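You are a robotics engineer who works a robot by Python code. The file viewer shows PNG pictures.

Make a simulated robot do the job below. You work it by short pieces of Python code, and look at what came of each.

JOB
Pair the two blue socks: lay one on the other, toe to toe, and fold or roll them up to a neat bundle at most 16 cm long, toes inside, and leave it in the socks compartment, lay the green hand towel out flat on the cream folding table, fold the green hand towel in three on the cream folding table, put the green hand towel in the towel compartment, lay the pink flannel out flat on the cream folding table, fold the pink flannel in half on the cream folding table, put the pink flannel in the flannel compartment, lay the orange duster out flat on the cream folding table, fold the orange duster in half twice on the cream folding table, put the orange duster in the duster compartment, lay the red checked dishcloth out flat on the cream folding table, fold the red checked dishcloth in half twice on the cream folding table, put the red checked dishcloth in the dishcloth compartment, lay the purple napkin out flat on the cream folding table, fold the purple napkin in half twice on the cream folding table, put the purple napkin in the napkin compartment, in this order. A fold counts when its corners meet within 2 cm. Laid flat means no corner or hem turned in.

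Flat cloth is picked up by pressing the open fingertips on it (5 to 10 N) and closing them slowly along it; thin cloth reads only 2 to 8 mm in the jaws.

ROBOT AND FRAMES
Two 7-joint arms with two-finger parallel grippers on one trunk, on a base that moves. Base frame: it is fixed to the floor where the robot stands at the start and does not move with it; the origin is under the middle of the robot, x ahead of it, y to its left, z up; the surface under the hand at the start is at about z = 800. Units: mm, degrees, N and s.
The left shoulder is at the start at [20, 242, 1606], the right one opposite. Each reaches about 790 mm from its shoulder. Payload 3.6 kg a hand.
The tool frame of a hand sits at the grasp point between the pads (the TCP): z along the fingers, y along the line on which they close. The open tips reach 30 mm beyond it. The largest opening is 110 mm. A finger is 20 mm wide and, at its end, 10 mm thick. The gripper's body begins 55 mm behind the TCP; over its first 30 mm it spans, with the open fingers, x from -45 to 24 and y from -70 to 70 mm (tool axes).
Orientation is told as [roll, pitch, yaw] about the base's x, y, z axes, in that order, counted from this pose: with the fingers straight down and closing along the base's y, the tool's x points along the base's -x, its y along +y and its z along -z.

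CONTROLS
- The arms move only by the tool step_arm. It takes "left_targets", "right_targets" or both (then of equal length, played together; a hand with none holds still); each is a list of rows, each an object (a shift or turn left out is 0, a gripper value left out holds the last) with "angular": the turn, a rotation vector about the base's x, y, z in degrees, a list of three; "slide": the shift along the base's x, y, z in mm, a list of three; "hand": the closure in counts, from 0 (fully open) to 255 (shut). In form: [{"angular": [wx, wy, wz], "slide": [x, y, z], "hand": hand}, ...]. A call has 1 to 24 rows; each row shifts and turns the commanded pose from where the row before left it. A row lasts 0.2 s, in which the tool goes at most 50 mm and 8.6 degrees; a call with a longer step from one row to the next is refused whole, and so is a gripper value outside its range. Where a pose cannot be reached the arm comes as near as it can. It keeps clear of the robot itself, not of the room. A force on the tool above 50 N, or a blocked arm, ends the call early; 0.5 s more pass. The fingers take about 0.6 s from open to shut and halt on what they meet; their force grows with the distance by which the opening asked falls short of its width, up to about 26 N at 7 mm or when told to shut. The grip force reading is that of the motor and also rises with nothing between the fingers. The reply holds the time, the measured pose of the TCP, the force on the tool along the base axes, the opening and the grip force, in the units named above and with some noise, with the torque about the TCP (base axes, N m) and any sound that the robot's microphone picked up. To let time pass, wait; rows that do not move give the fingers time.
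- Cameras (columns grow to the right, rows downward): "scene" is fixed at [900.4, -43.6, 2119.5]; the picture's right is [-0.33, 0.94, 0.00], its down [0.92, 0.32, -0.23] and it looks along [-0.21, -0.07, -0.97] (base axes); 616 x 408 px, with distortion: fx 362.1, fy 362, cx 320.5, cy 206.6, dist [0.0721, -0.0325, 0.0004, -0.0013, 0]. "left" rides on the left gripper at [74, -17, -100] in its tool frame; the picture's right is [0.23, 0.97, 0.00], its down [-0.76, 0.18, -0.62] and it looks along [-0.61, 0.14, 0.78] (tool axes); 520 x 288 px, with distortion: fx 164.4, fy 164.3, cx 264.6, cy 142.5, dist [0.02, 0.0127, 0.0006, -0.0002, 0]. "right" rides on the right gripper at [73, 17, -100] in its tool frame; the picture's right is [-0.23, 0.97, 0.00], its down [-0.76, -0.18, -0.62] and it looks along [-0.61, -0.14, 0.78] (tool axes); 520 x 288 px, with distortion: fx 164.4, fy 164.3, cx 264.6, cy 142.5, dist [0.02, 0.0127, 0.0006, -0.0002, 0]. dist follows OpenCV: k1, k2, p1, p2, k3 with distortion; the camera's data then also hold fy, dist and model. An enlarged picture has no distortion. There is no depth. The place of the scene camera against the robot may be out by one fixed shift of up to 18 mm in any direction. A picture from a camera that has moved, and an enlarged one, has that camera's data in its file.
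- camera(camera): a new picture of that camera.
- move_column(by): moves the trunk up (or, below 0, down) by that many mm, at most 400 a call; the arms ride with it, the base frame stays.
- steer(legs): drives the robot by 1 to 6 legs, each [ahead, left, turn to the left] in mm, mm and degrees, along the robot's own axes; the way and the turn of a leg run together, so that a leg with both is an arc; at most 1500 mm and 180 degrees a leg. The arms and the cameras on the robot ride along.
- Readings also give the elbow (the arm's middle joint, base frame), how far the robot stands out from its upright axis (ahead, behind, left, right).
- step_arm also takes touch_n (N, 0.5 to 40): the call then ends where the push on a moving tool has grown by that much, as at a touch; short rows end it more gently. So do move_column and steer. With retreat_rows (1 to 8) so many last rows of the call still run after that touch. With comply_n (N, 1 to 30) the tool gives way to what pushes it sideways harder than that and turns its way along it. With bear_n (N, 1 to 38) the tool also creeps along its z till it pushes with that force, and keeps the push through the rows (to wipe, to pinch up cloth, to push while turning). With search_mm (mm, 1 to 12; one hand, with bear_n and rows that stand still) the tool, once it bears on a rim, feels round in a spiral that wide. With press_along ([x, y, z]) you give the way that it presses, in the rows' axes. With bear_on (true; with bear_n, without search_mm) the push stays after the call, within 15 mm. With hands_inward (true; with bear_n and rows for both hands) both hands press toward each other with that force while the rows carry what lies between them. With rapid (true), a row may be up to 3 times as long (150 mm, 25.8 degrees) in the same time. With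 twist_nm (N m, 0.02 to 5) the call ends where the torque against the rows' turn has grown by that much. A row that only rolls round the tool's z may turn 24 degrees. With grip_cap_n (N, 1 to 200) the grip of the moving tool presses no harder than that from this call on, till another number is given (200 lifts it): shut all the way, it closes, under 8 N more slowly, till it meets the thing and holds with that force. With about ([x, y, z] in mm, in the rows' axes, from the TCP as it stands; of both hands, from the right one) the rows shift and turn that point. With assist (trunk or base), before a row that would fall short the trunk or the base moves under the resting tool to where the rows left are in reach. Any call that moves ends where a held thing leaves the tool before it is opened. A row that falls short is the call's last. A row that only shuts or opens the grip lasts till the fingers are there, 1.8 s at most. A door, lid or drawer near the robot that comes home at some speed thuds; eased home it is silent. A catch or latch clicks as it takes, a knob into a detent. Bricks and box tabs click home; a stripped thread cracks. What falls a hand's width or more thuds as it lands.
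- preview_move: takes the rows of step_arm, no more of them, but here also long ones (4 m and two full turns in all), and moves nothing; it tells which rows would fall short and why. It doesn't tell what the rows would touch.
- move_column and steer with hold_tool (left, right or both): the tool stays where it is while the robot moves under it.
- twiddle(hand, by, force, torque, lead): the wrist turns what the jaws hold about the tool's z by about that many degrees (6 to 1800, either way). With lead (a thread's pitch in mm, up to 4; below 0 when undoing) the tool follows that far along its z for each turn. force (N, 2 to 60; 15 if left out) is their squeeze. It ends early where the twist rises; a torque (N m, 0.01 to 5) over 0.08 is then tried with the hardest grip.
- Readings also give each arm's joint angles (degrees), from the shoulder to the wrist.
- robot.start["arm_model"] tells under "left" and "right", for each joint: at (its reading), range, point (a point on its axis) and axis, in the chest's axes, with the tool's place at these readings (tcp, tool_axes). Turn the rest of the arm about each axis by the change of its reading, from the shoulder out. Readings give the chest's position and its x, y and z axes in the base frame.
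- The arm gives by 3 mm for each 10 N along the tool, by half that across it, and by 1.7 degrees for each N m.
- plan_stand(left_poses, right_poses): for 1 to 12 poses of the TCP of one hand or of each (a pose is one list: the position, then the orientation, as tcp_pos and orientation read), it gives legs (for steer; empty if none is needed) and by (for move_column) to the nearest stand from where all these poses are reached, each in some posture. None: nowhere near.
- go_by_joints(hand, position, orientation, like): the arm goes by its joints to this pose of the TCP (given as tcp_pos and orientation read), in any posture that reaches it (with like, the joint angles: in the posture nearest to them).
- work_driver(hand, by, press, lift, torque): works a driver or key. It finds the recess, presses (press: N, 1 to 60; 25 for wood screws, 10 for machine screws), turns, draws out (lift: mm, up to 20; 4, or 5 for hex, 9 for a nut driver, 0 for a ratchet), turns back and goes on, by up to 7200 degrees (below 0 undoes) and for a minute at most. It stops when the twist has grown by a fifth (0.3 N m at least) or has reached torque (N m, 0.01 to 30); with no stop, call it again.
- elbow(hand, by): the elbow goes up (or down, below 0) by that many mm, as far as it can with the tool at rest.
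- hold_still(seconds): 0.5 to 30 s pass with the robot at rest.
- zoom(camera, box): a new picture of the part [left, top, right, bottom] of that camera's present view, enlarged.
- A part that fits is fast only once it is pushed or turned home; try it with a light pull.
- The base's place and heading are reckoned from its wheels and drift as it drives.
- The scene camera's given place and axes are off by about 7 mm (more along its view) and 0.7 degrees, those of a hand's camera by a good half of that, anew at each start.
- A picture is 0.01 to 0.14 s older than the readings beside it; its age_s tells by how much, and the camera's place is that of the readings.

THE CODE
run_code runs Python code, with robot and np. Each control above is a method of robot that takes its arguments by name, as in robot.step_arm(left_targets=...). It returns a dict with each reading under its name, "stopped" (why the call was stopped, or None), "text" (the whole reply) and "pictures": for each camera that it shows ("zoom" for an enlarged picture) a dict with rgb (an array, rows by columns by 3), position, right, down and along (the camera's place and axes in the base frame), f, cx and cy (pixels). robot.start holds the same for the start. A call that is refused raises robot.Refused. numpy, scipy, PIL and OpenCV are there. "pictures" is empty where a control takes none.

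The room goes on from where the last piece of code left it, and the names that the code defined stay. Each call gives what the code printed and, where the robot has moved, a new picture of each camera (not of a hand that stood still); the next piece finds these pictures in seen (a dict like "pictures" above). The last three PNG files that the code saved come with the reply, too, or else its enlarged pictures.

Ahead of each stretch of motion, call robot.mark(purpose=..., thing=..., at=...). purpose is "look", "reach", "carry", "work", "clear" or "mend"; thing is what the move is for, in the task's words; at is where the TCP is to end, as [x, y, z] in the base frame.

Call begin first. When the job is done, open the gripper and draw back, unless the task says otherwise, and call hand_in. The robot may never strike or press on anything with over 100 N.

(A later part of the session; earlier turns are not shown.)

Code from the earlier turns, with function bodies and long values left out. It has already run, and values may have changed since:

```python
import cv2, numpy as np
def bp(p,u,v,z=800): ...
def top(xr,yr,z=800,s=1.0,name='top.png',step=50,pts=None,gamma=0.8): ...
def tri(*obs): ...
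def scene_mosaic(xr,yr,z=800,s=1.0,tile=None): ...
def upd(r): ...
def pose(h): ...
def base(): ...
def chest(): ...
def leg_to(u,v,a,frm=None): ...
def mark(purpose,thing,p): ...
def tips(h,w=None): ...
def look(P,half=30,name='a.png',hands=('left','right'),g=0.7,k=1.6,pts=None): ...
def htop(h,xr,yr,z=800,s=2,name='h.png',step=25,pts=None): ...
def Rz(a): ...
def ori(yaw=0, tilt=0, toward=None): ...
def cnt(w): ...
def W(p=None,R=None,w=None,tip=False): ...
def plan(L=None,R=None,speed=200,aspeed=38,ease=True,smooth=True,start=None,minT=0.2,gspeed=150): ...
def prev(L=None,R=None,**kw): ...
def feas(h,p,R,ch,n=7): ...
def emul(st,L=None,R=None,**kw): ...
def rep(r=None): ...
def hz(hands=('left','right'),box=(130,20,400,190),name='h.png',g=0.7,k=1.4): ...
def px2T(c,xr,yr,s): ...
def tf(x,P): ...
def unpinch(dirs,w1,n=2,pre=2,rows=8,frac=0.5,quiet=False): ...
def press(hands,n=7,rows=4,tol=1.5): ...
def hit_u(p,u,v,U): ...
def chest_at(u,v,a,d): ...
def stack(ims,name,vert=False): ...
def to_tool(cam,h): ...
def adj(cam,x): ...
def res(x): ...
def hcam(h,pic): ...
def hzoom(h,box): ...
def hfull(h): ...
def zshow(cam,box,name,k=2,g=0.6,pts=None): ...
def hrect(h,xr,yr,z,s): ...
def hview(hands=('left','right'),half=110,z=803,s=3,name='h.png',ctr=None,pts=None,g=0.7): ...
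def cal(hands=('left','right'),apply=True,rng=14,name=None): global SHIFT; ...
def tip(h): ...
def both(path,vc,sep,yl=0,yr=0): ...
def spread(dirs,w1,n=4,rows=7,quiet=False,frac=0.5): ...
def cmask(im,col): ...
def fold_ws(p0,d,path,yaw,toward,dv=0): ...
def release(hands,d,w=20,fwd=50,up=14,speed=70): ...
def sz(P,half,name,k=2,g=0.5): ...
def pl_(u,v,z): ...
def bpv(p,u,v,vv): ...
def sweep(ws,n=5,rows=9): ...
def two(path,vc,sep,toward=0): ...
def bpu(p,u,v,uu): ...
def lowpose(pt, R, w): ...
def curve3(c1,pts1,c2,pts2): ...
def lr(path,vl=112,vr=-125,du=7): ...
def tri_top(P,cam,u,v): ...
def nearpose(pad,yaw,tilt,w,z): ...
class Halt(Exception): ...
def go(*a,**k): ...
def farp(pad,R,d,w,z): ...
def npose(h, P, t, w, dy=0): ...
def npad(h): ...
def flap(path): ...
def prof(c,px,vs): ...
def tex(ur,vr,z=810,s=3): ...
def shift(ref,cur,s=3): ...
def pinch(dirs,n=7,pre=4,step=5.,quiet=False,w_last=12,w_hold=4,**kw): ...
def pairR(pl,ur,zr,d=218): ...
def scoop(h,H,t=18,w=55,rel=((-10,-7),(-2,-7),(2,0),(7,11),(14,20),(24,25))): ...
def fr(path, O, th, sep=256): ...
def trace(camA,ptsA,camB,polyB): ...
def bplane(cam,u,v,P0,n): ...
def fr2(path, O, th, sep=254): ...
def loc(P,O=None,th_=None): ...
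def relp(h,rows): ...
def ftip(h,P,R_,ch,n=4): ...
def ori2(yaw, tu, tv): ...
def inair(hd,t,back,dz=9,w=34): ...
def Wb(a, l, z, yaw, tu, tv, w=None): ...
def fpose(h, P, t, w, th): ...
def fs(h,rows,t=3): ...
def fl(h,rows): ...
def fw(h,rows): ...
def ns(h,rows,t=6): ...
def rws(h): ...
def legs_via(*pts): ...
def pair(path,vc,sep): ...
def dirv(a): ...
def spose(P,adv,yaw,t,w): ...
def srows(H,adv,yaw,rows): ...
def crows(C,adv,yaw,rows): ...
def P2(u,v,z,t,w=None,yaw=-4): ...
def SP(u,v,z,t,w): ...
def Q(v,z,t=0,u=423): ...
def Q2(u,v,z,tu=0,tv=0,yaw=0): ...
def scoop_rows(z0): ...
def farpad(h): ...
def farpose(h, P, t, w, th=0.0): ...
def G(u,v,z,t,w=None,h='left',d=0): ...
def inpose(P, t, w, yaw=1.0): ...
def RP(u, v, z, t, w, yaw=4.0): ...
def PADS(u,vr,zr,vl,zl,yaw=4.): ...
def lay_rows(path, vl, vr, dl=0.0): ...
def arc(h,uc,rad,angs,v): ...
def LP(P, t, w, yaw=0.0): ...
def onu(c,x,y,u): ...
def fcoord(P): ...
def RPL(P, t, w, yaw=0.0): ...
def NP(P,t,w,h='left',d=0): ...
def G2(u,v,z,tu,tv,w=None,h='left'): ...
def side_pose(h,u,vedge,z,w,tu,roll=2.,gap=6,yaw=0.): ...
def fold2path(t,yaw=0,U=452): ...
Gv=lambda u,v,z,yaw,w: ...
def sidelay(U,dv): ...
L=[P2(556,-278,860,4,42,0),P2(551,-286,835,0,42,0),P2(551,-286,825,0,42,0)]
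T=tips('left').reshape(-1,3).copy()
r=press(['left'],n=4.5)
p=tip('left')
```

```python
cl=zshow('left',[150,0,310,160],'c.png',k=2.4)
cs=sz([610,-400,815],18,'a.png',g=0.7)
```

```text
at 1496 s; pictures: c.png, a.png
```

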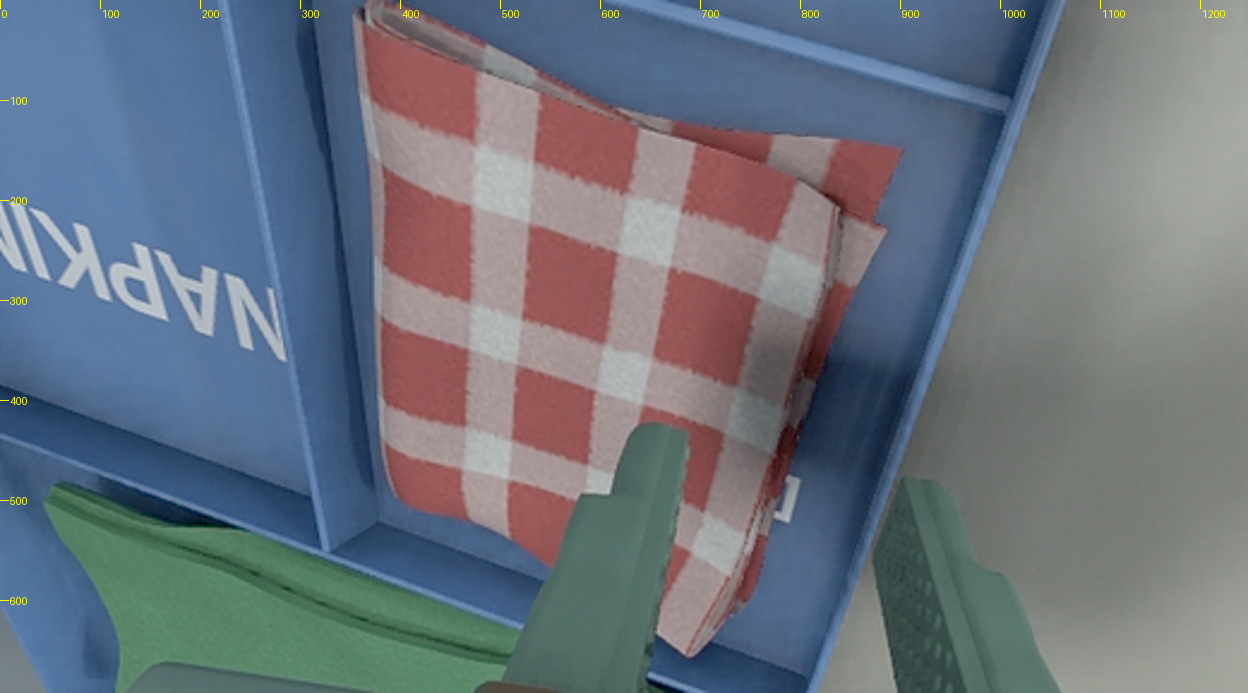

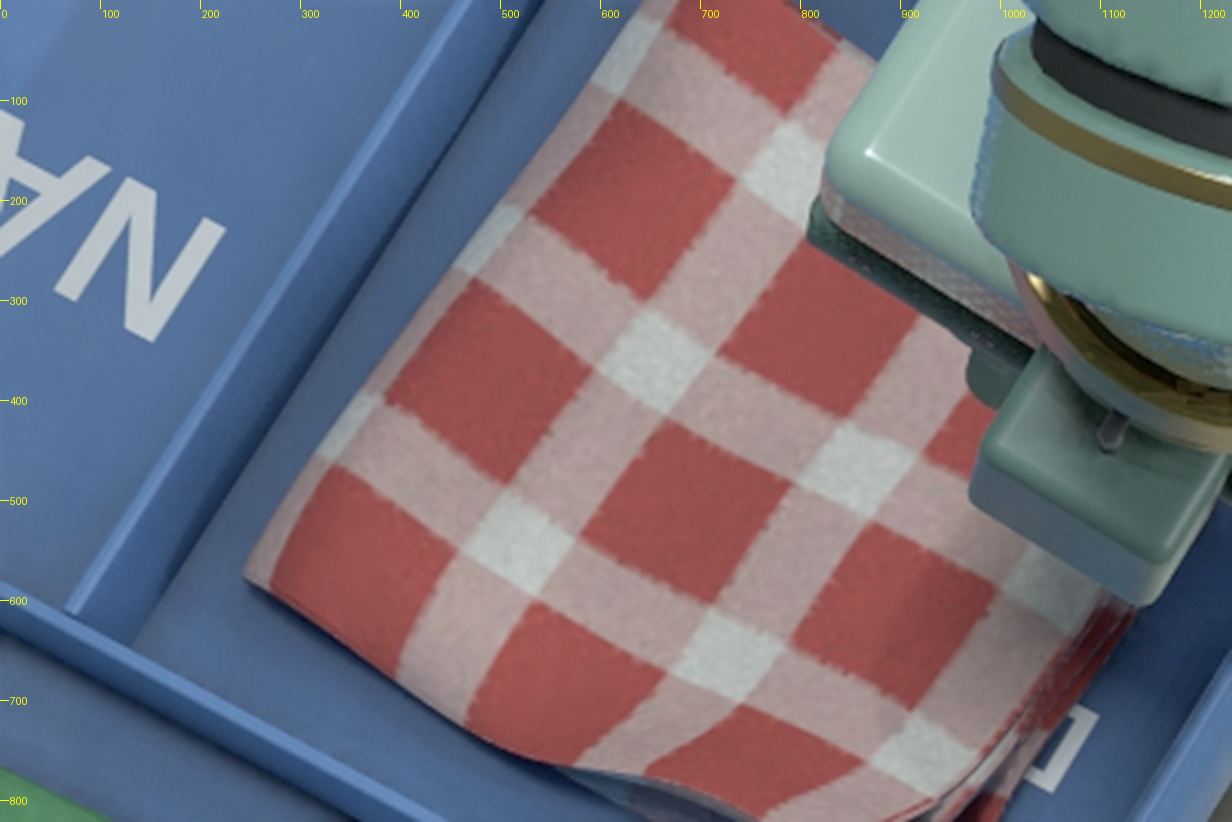

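```python
for a,b in [((503,180),(792,175)),((494,334),(655,362)),((488,455),(518,545)),((623,376),(856,472)),((717,542),(925,757)),((382,308),(475,280)),((383,395),(386,400)),((386,440),(338,465))]:
    print(tri((cl,*a),(cs,*b)))
print('floor D',tri((cl,800,480),(cs,1099,715)),tri((cl,790,521),(cs,1055,792)),'N',tri((cl,284,358),(cs,152,343)))
```

```text
(array([ 560.5, -391.4,  822.8]), array([1.1, 1.1]))
(array([ 599.2, -395.3,  820.7]), array([0.9, 0.9]))
(array([ 637.4, -398.7,  819.9]), array([1.2, 1.2]))
(array([ 599.4, -356.9,  819.7]), array([0.3, 0.3]))
(array([ 637.4, -320.9,  823.2]), array([0.1, 0.1]))
(array([ 601.5, -428.6,  822.4]), array([0.9, 0.9]))
(array([ 626.9, -429.9,  824.1]), array([0.9, 0.9]))
(array([ 640.9, -430. ,  825.4]), array([1.3, 1.3]))
floor D (array([ 615.2, -303.1,  812.1]), array([0.5, 0.5])) (array([ 629.8, -303.1,  810.6]), array([0.3, 0.3])) N (array([ 633.9, -475.6,  811.2]), array([0.3, 0.3]))
at 1496 s; pictures: none, as the robot has not moved
```

```python
L=[P2(622,-385,850,3,40,0),P2(630,-411,830,0,40,0),P2(630,-411,814,0,40,0)]
mark('mend','red checked dishcloth',P2(630,-399,814,0,40,0)[0])
go(L,None,speed=90);print(tips('left')[0])
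cl0=zshow('left',[180,0,400,160],'b.png',k=2)
```

```text
L [ 630.5 -410.6  843.2] [ 0.   0.1 -0.1] w 39.8 gf 0.1 F [-0.  -0.5  0.2] elb [ 429. -208. 1078.] q [ 93  14 -93  65 115 -98  81]
R [ 469.2 -679.2  930.1] [-10.3   0.2  91.4] w 40.9 gf 0.1 F [-0.4 -0.3  1.2] elb [ 351. -946. 1042.] q [  78   46  -65  129  118 -130   31]
t 1498.7 base [  31.3 -505.8    0.6] chest [ 106.4 -500.9 1131.1] bow 11.7 [-244.0, 519.0]
[[ 640.4 -430.5  813.2]
 [ 620.4 -430.4  813.2]
 [ 620.4 -440.4  813.2]
 [ 640.4 -440.5  813.2]]
at 1499 s; pictures: scene, left, b.png
```

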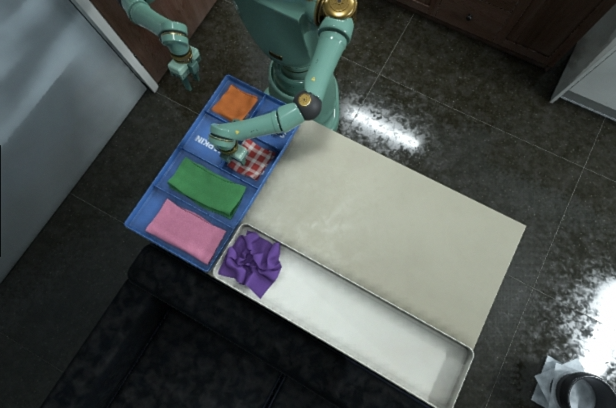

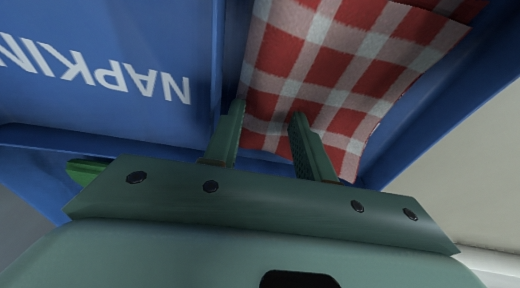

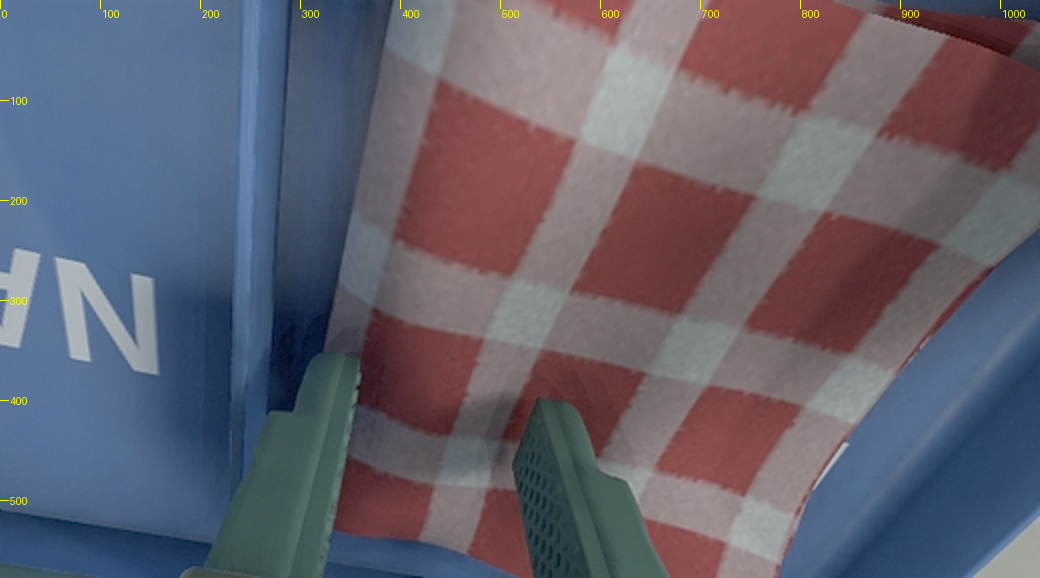

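```python
c0=zshow('left',[400,0,520,70],'b.png',k=2)
go([P2(630,-398,813.5,0,40,0)],None,speed=20)
c1=zshow('left',[390,0,510,70],'c.png',k=2)
top((480,720),(-520,-230),805,3.2,'a.png');
```

```text
L [ 631.6 -398.4  843.7] [0. 0. 0.] w 39.8 gf 0.1 F [ 0.  -1.3  0.1] elb [ 428. -197. 1077.] q [ 93  16 -93  66 114 -98  80]
R [ 469.2 -679.1  930. ] [-10.3   0.2  91.4] w 40.9 gf 0.1 F [ 0.3  0.  -0.4] elb [ 351. -946. 1042.] q [  78   46  -65  129  118 -130   31]
t 1500.0 base [  31.3 -505.8    0.6] chest [ 106.3 -500.8 1131.1] bow 11.7 [-244.0, 519.0]
at 1500 s; pictures: scene, left, b.png, c.png, a.png
```

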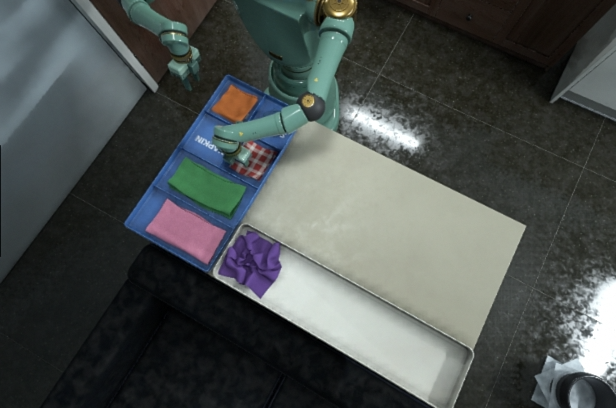

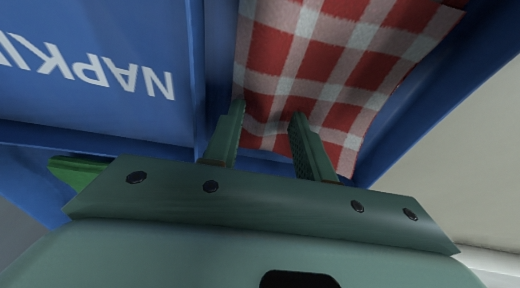

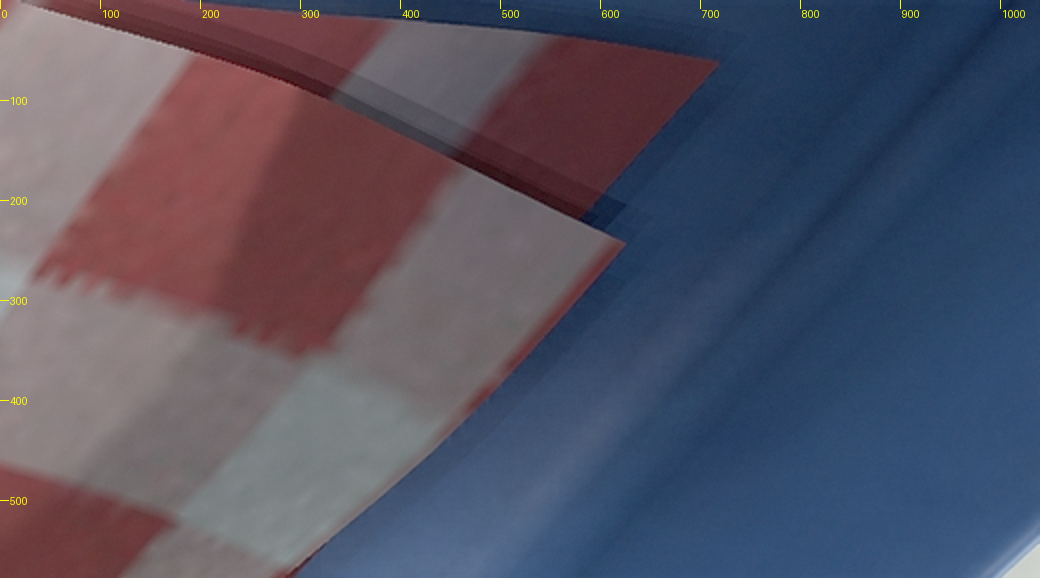

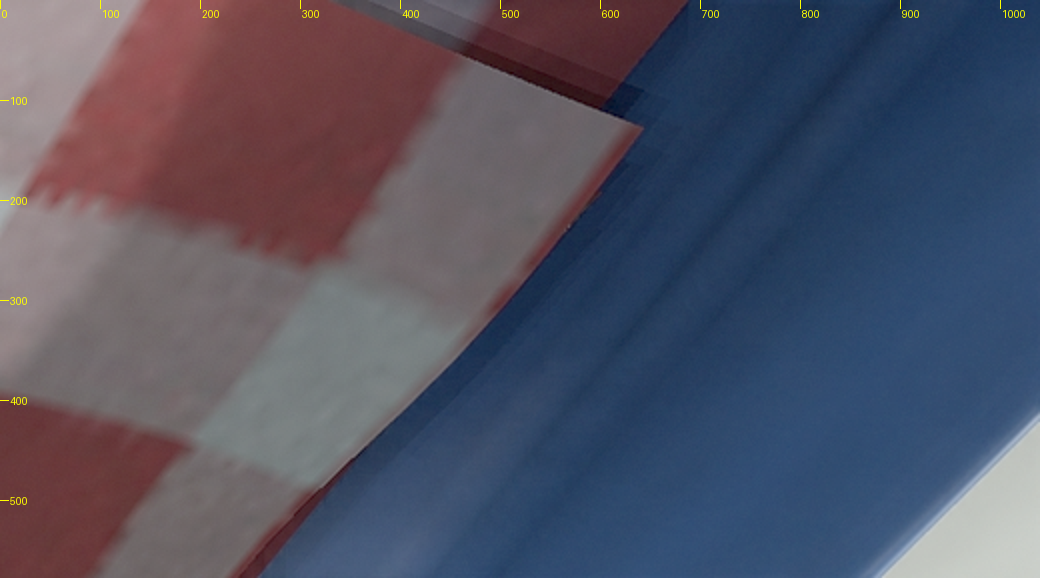

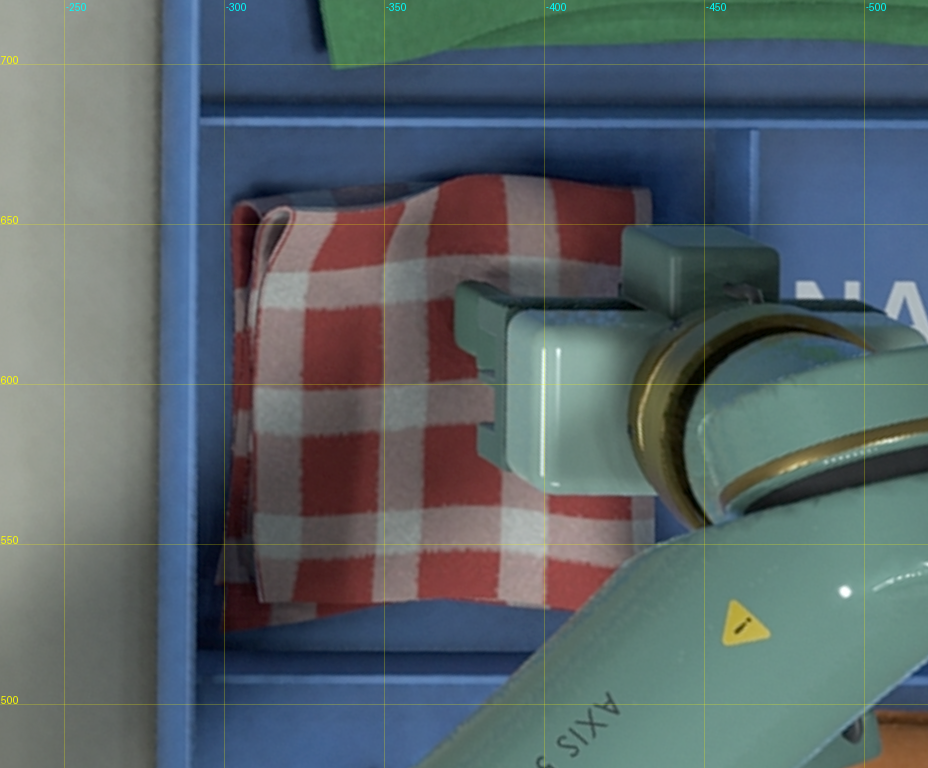

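```python
go([P2(633,-383,813.5,0,40,0)],None,speed=20)
c1=zshow('left',[340,0,480,120],'c.png',k=2)
top((490,700),(-480,-260),805,4,'a.png');
```

```text
L [ 633.3 -383.3  843.9] [ 0.   0.  -0.1] w 39.8 gf 0.0 F [-0.7 -0.   0.2] elb [ 426. -190. 1079.] q [ 93  18 -93  67 114 -98  79]
R [ 469.2 -679.2  930. ] [-10.3   0.2  91.4] w 40.9 gf 0.0 F [ 0.2  0.2 -0.5] elb [ 351. -946. 1042.] q [  78   46  -65  129  118 -130   31]
t 1501.3 base [  31.3 -505.8    0.6] chest [ 106.4 -500.9 1131.1] bow 11.7 [-244.0, 519.0]
at 1501 s; pictures: scene, left, c.png, a.png
```

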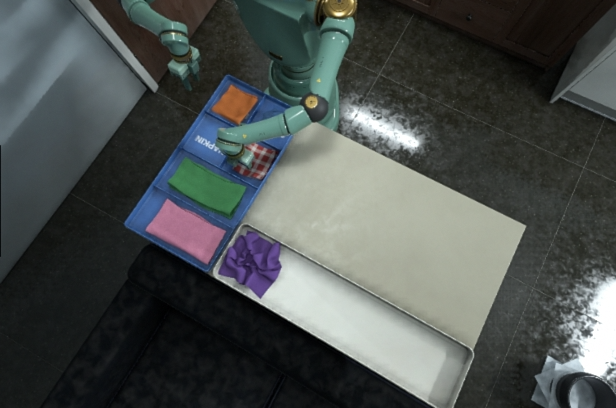

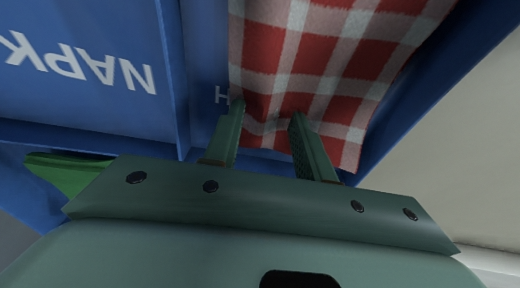

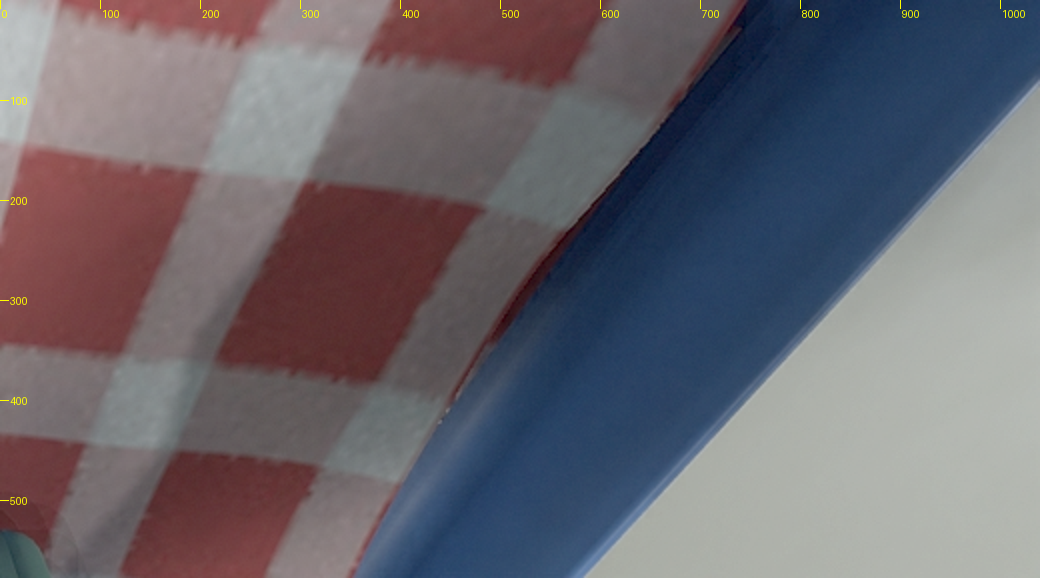

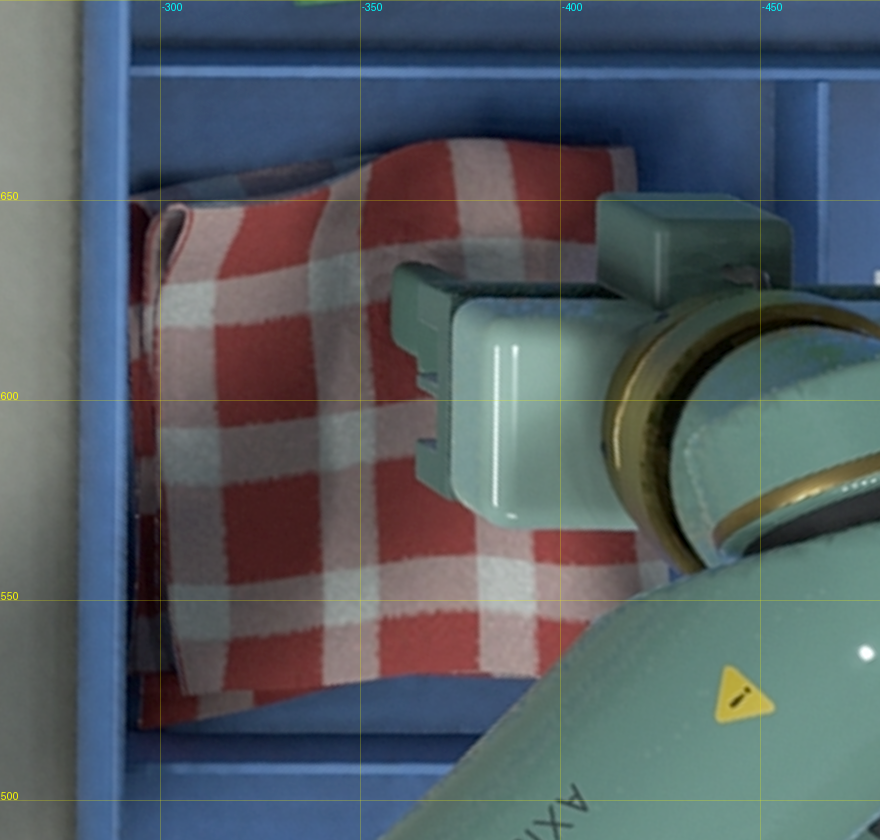

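```python
go([P2(634,-371,813.5,0,40,0)],None,speed=20)
c1=zshow('left',[320,0,460,180],'c.png',k=2)
top((490,700),(-480,-260),805,4,'a.png');
cs=sz([535,-300,812],8,'b.png',g=0.55)
```

```text
L [ 633.6 -369.6  844. ] [0. 0. 0.] w 39.8 gf 0.1 F [ 0.  -0.7  0.6] elb [ 421. -177. 1077.] q [ 93  20 -93  68 114 -98  78]
R [ 469.2 -679.1  930. ] [-10.3   0.2  91.4] w 40.9 gf 0.0 F [ 0.6 -0.1 -0.2] elb [ 351. -946. 1042.] q [  78   46  -65  129  118 -130   31]
t 1502.7 base [  31.3 -505.8    0.6] chest [ 106.3 -500.8 1131.1] bow 11.7 [-244.0, 519.0]
at 1503 s; pictures: scene, left, c.png, a.png, b.png
```

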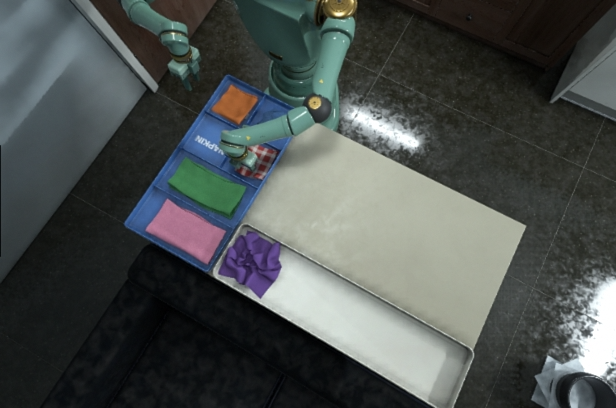

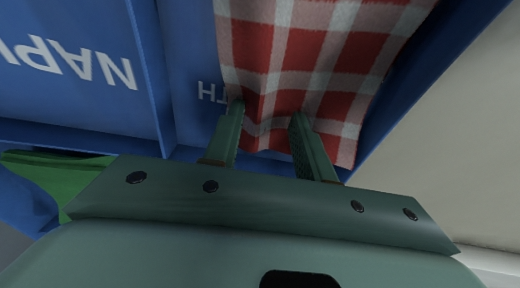

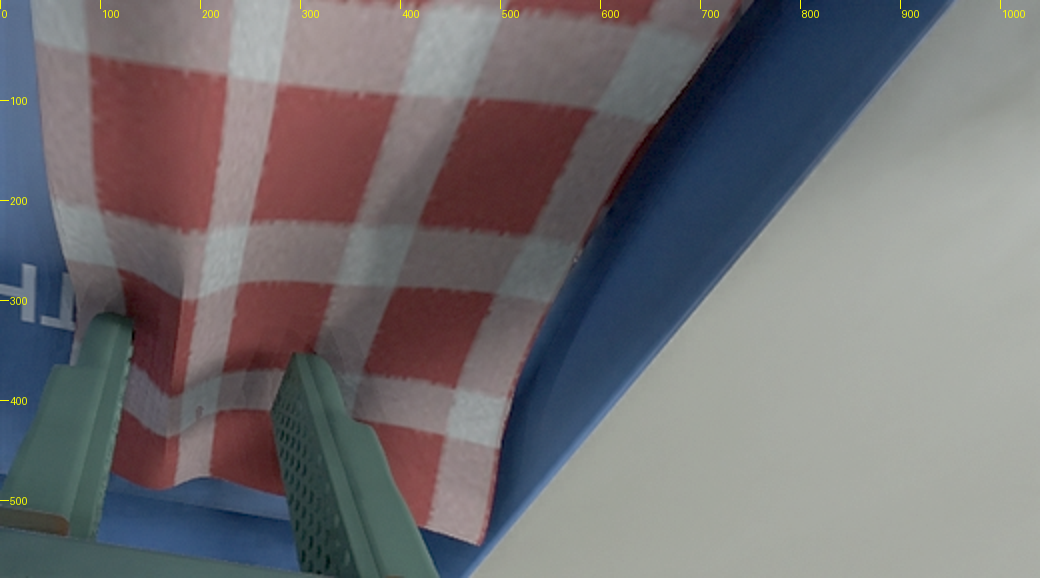

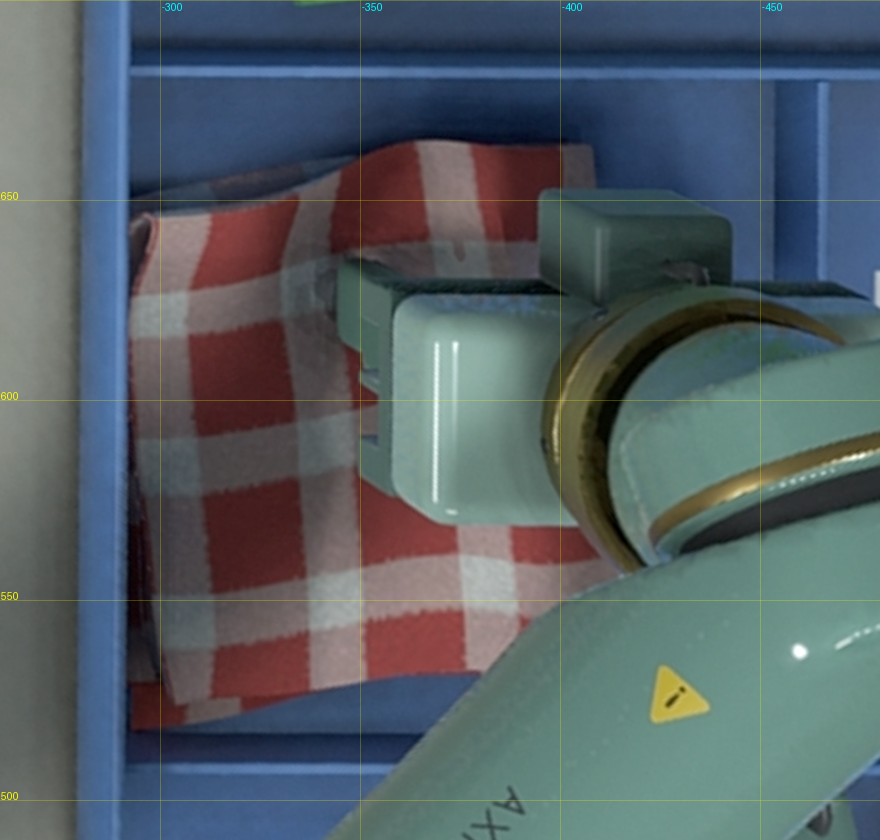

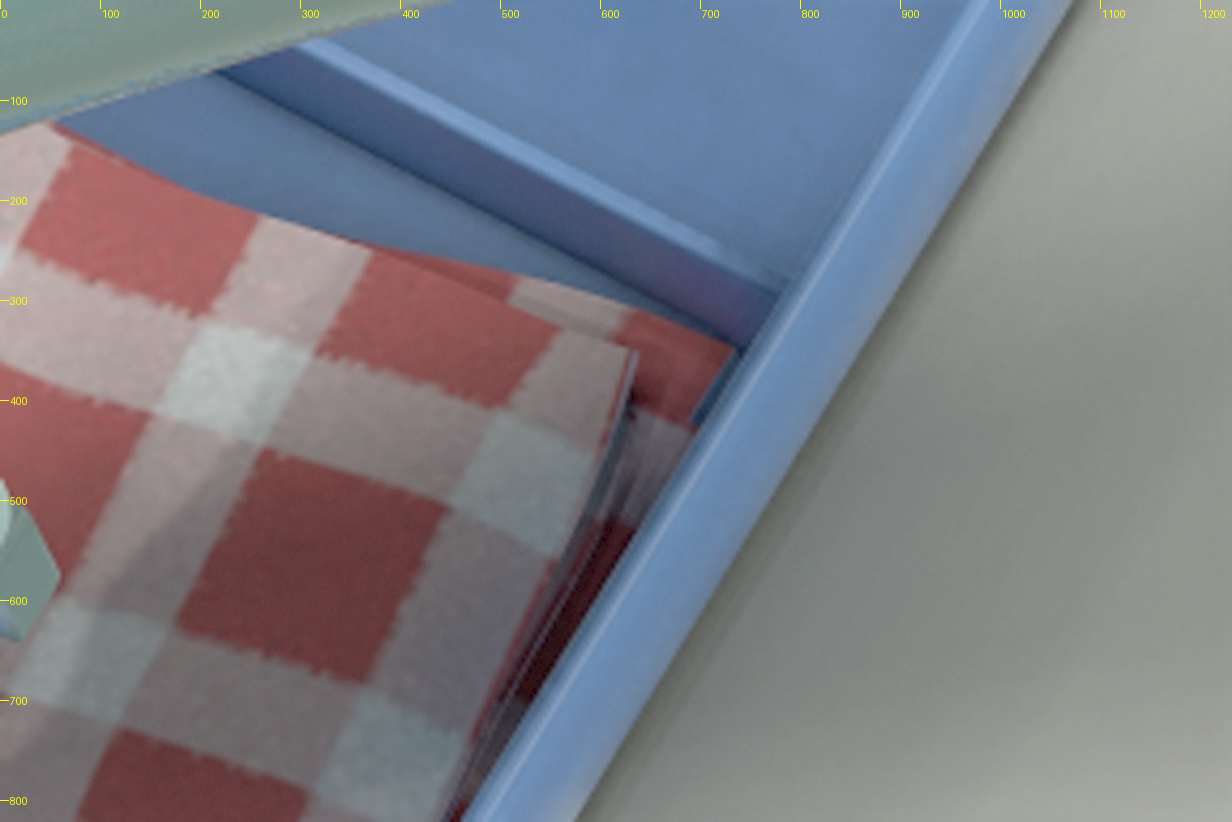

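```python
mark('clear','red checked dishcloth',P2(590,-298,874,16,40,0)[0])
go([P2(634,-372,835,0,40,0),P2(610,-340,865,8,40,0),P2(590,-298,874,16,40,0)],None,speed=90)
c1=zshow('left',[240,0,330,70],'c.png',k=2)
cl=zshow('left',[150,0,330,160],'b.png',k=2.2)
```

```text
L [ 589.8 -291.3  902. ] [-15.7   0.    0.4] w 39.8 gf 0.2 F [-0.3 -0.7 -1. ] elb [ 361.  -59. 1090.] q [ 92  44 -84  89 123 -94  72]
R [ 469.2 -679.2  930. ] [-10.3   0.2  91.4] w 40.9 gf 0.0 F [ 0.3 -1.3 -0.5] elb [ 351. -946. 1042.] q [  78   46  -65  129  118 -130   31]
t 1504.7 base [  31.3 -505.8    0.6] chest [ 106.3 -500.8 1131.1] bow 11.7 [-244.0, 519.0]
at 1505 s; pictures: scene, left, c.png, b.png
```

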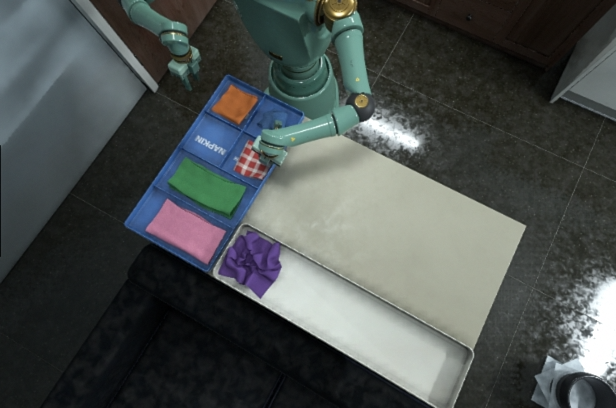

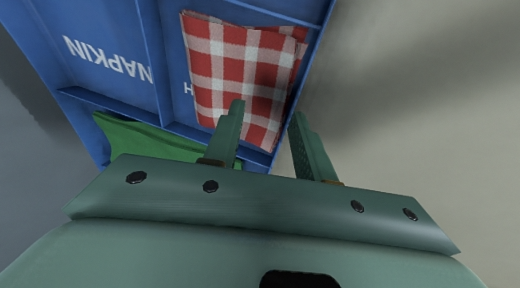

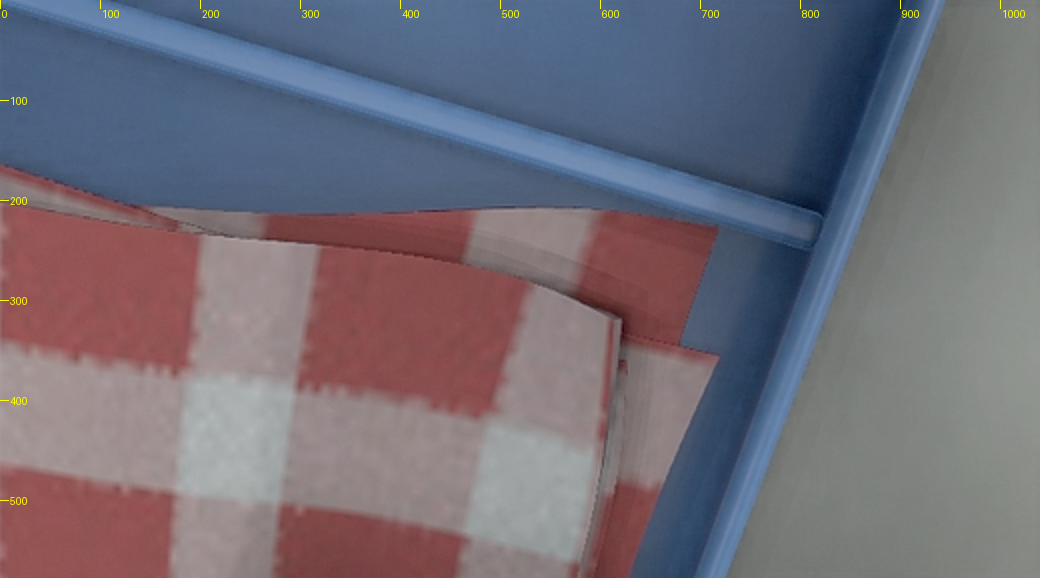

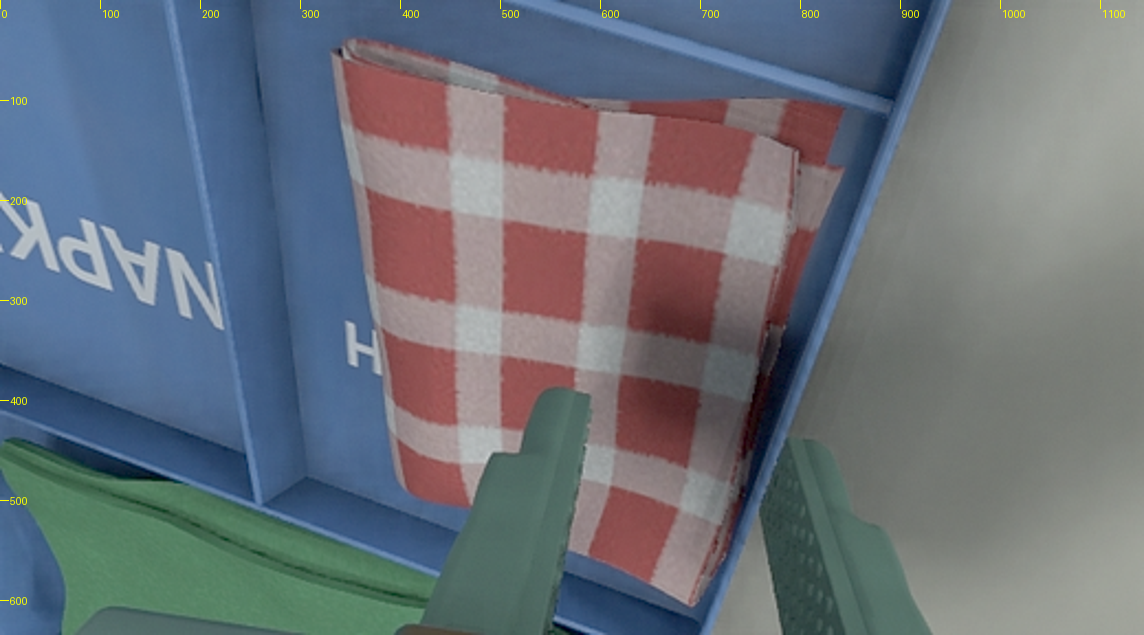

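```python
go([P2(575,-215,902,14,40,0)],None,speed=120)
c2=zshow('left',[170,5,270,75],'c.png',k=2)
cs=sz([590,-345,812],22,'a.png',g=0.6)
```

```text
L [ 574.5 -207.6  930.3] [-14.   -0.2  -0.1] w 39.8 gf 0.0 F [ 0.1 -0.8 -0.7] elb [ 321.  -20. 1110.] q [  95   55  -82   91  129 -101   66]
R [ 469.3 -679.2  929.9] [-10.3   0.2  91.4] w 40.9 gf 0.0 F [0.8 0.1 0.2] elb [ 351. -946. 1042.] q [  78   46  -65  129  118 -130   31]
t 1506.2 base [  31.3 -505.8    0.6] chest [ 106.4 -500.8 1131. ] bow 11.7 [-244.0, 519.0]
at 1506 s; pictures: scene, left, c.png, a.png
```

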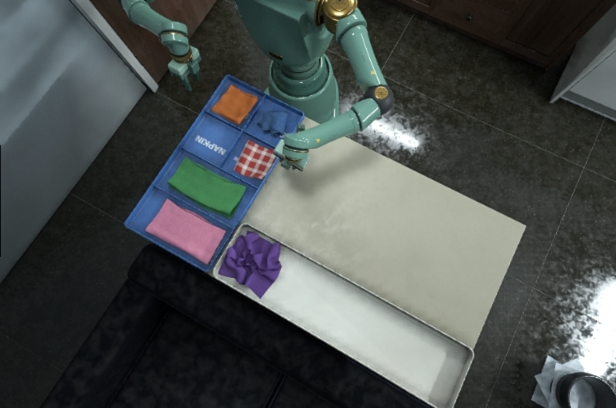

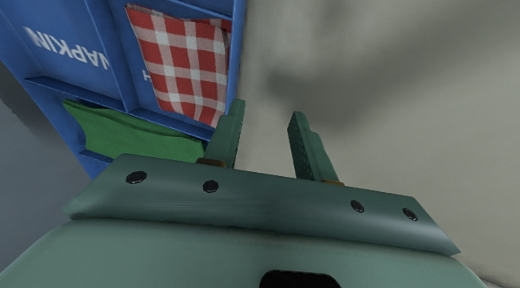

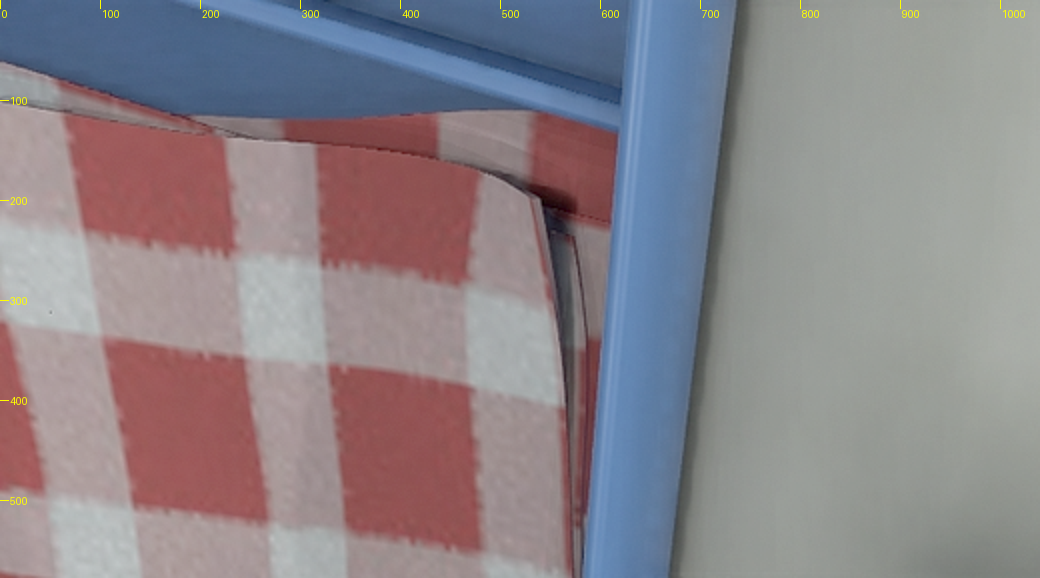

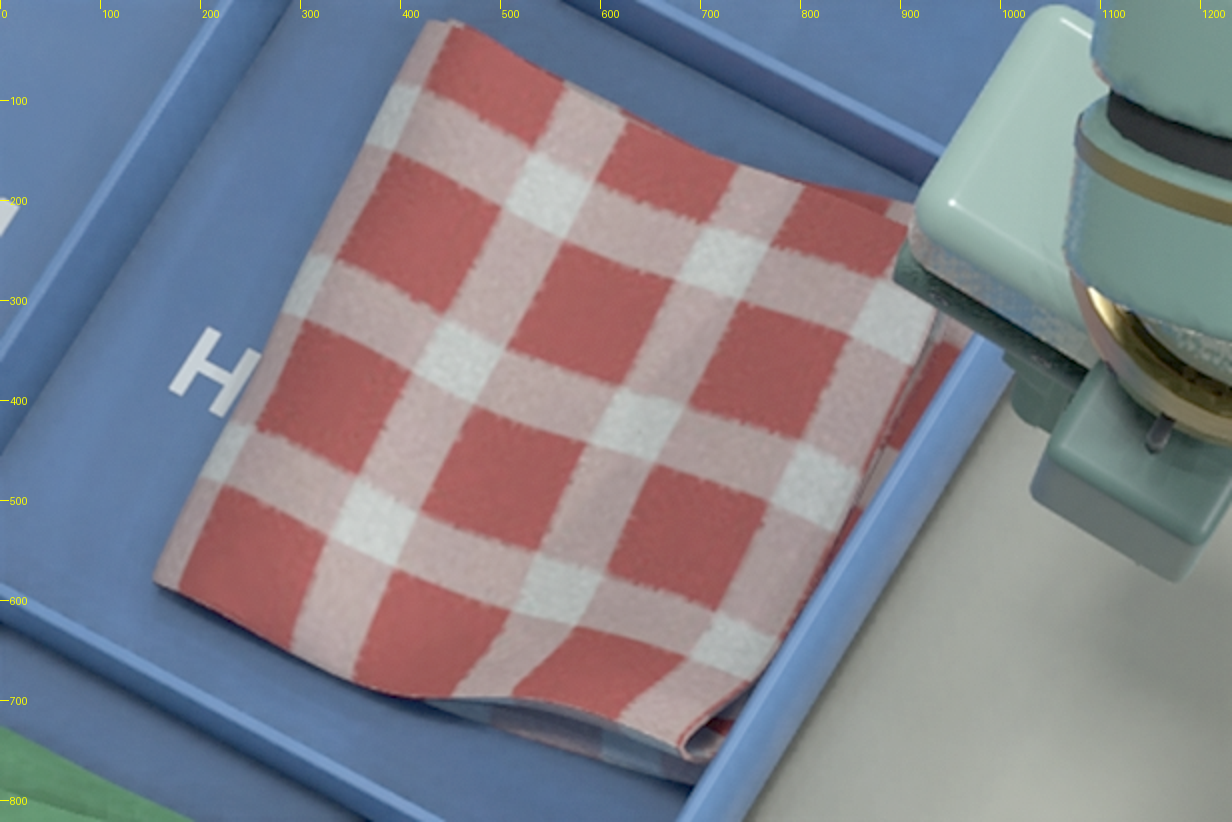

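```python
X={}
X['L1'],e=tri((c1,621,319),(c2,540,197));X['L2'],e=tri((c1,627,361),(c2,574,237))
b,e=tri((c1,603,210),(c2,535,112));print('L4 band',b,e)
b3,e=tri((c1,660,484),(c2,603,338));print('L3 band',b3,e)
X['L4']=bp(c1,717,228,b[2]);X['L3']=bp(c1,719,355,max(b[2]+1.5,b3[2]))
for a in X: print(a,X[a],[round(float(np.linalg.norm(X[a]-X[b])),1) for b in X])
```

```text
L4 band [ 525.  -306.2  804.6] [0.7 0.7]
L3 band [ 548.1 -289.7  813.7] [0.7 0.7]
L1 [ 533.4 -299.7  815.5] [0.0, 10.2, 16.5, 11.6]
L2 [ 538.  -298.3  806.5] [10.2, 0.0, 16.1, 13.2]
L4 [ 522.8 -293.4  804.6] [16.5, 16.1, 0.0, 15.0]
L3 [ 533.5 -288.2  813.7] [11.6, 13.2, 15.0, 0.0]
at 1506 s; pictures: none, as the robot has not moved
```

```python
top((800,1060),(-300,-20),815,4,'a.png',gamma=0.55);
cs=sz([930,-170,820],40,'b.png',g=0.5)
```

```text
at 1506 s; pictures: a.png, b.png
```

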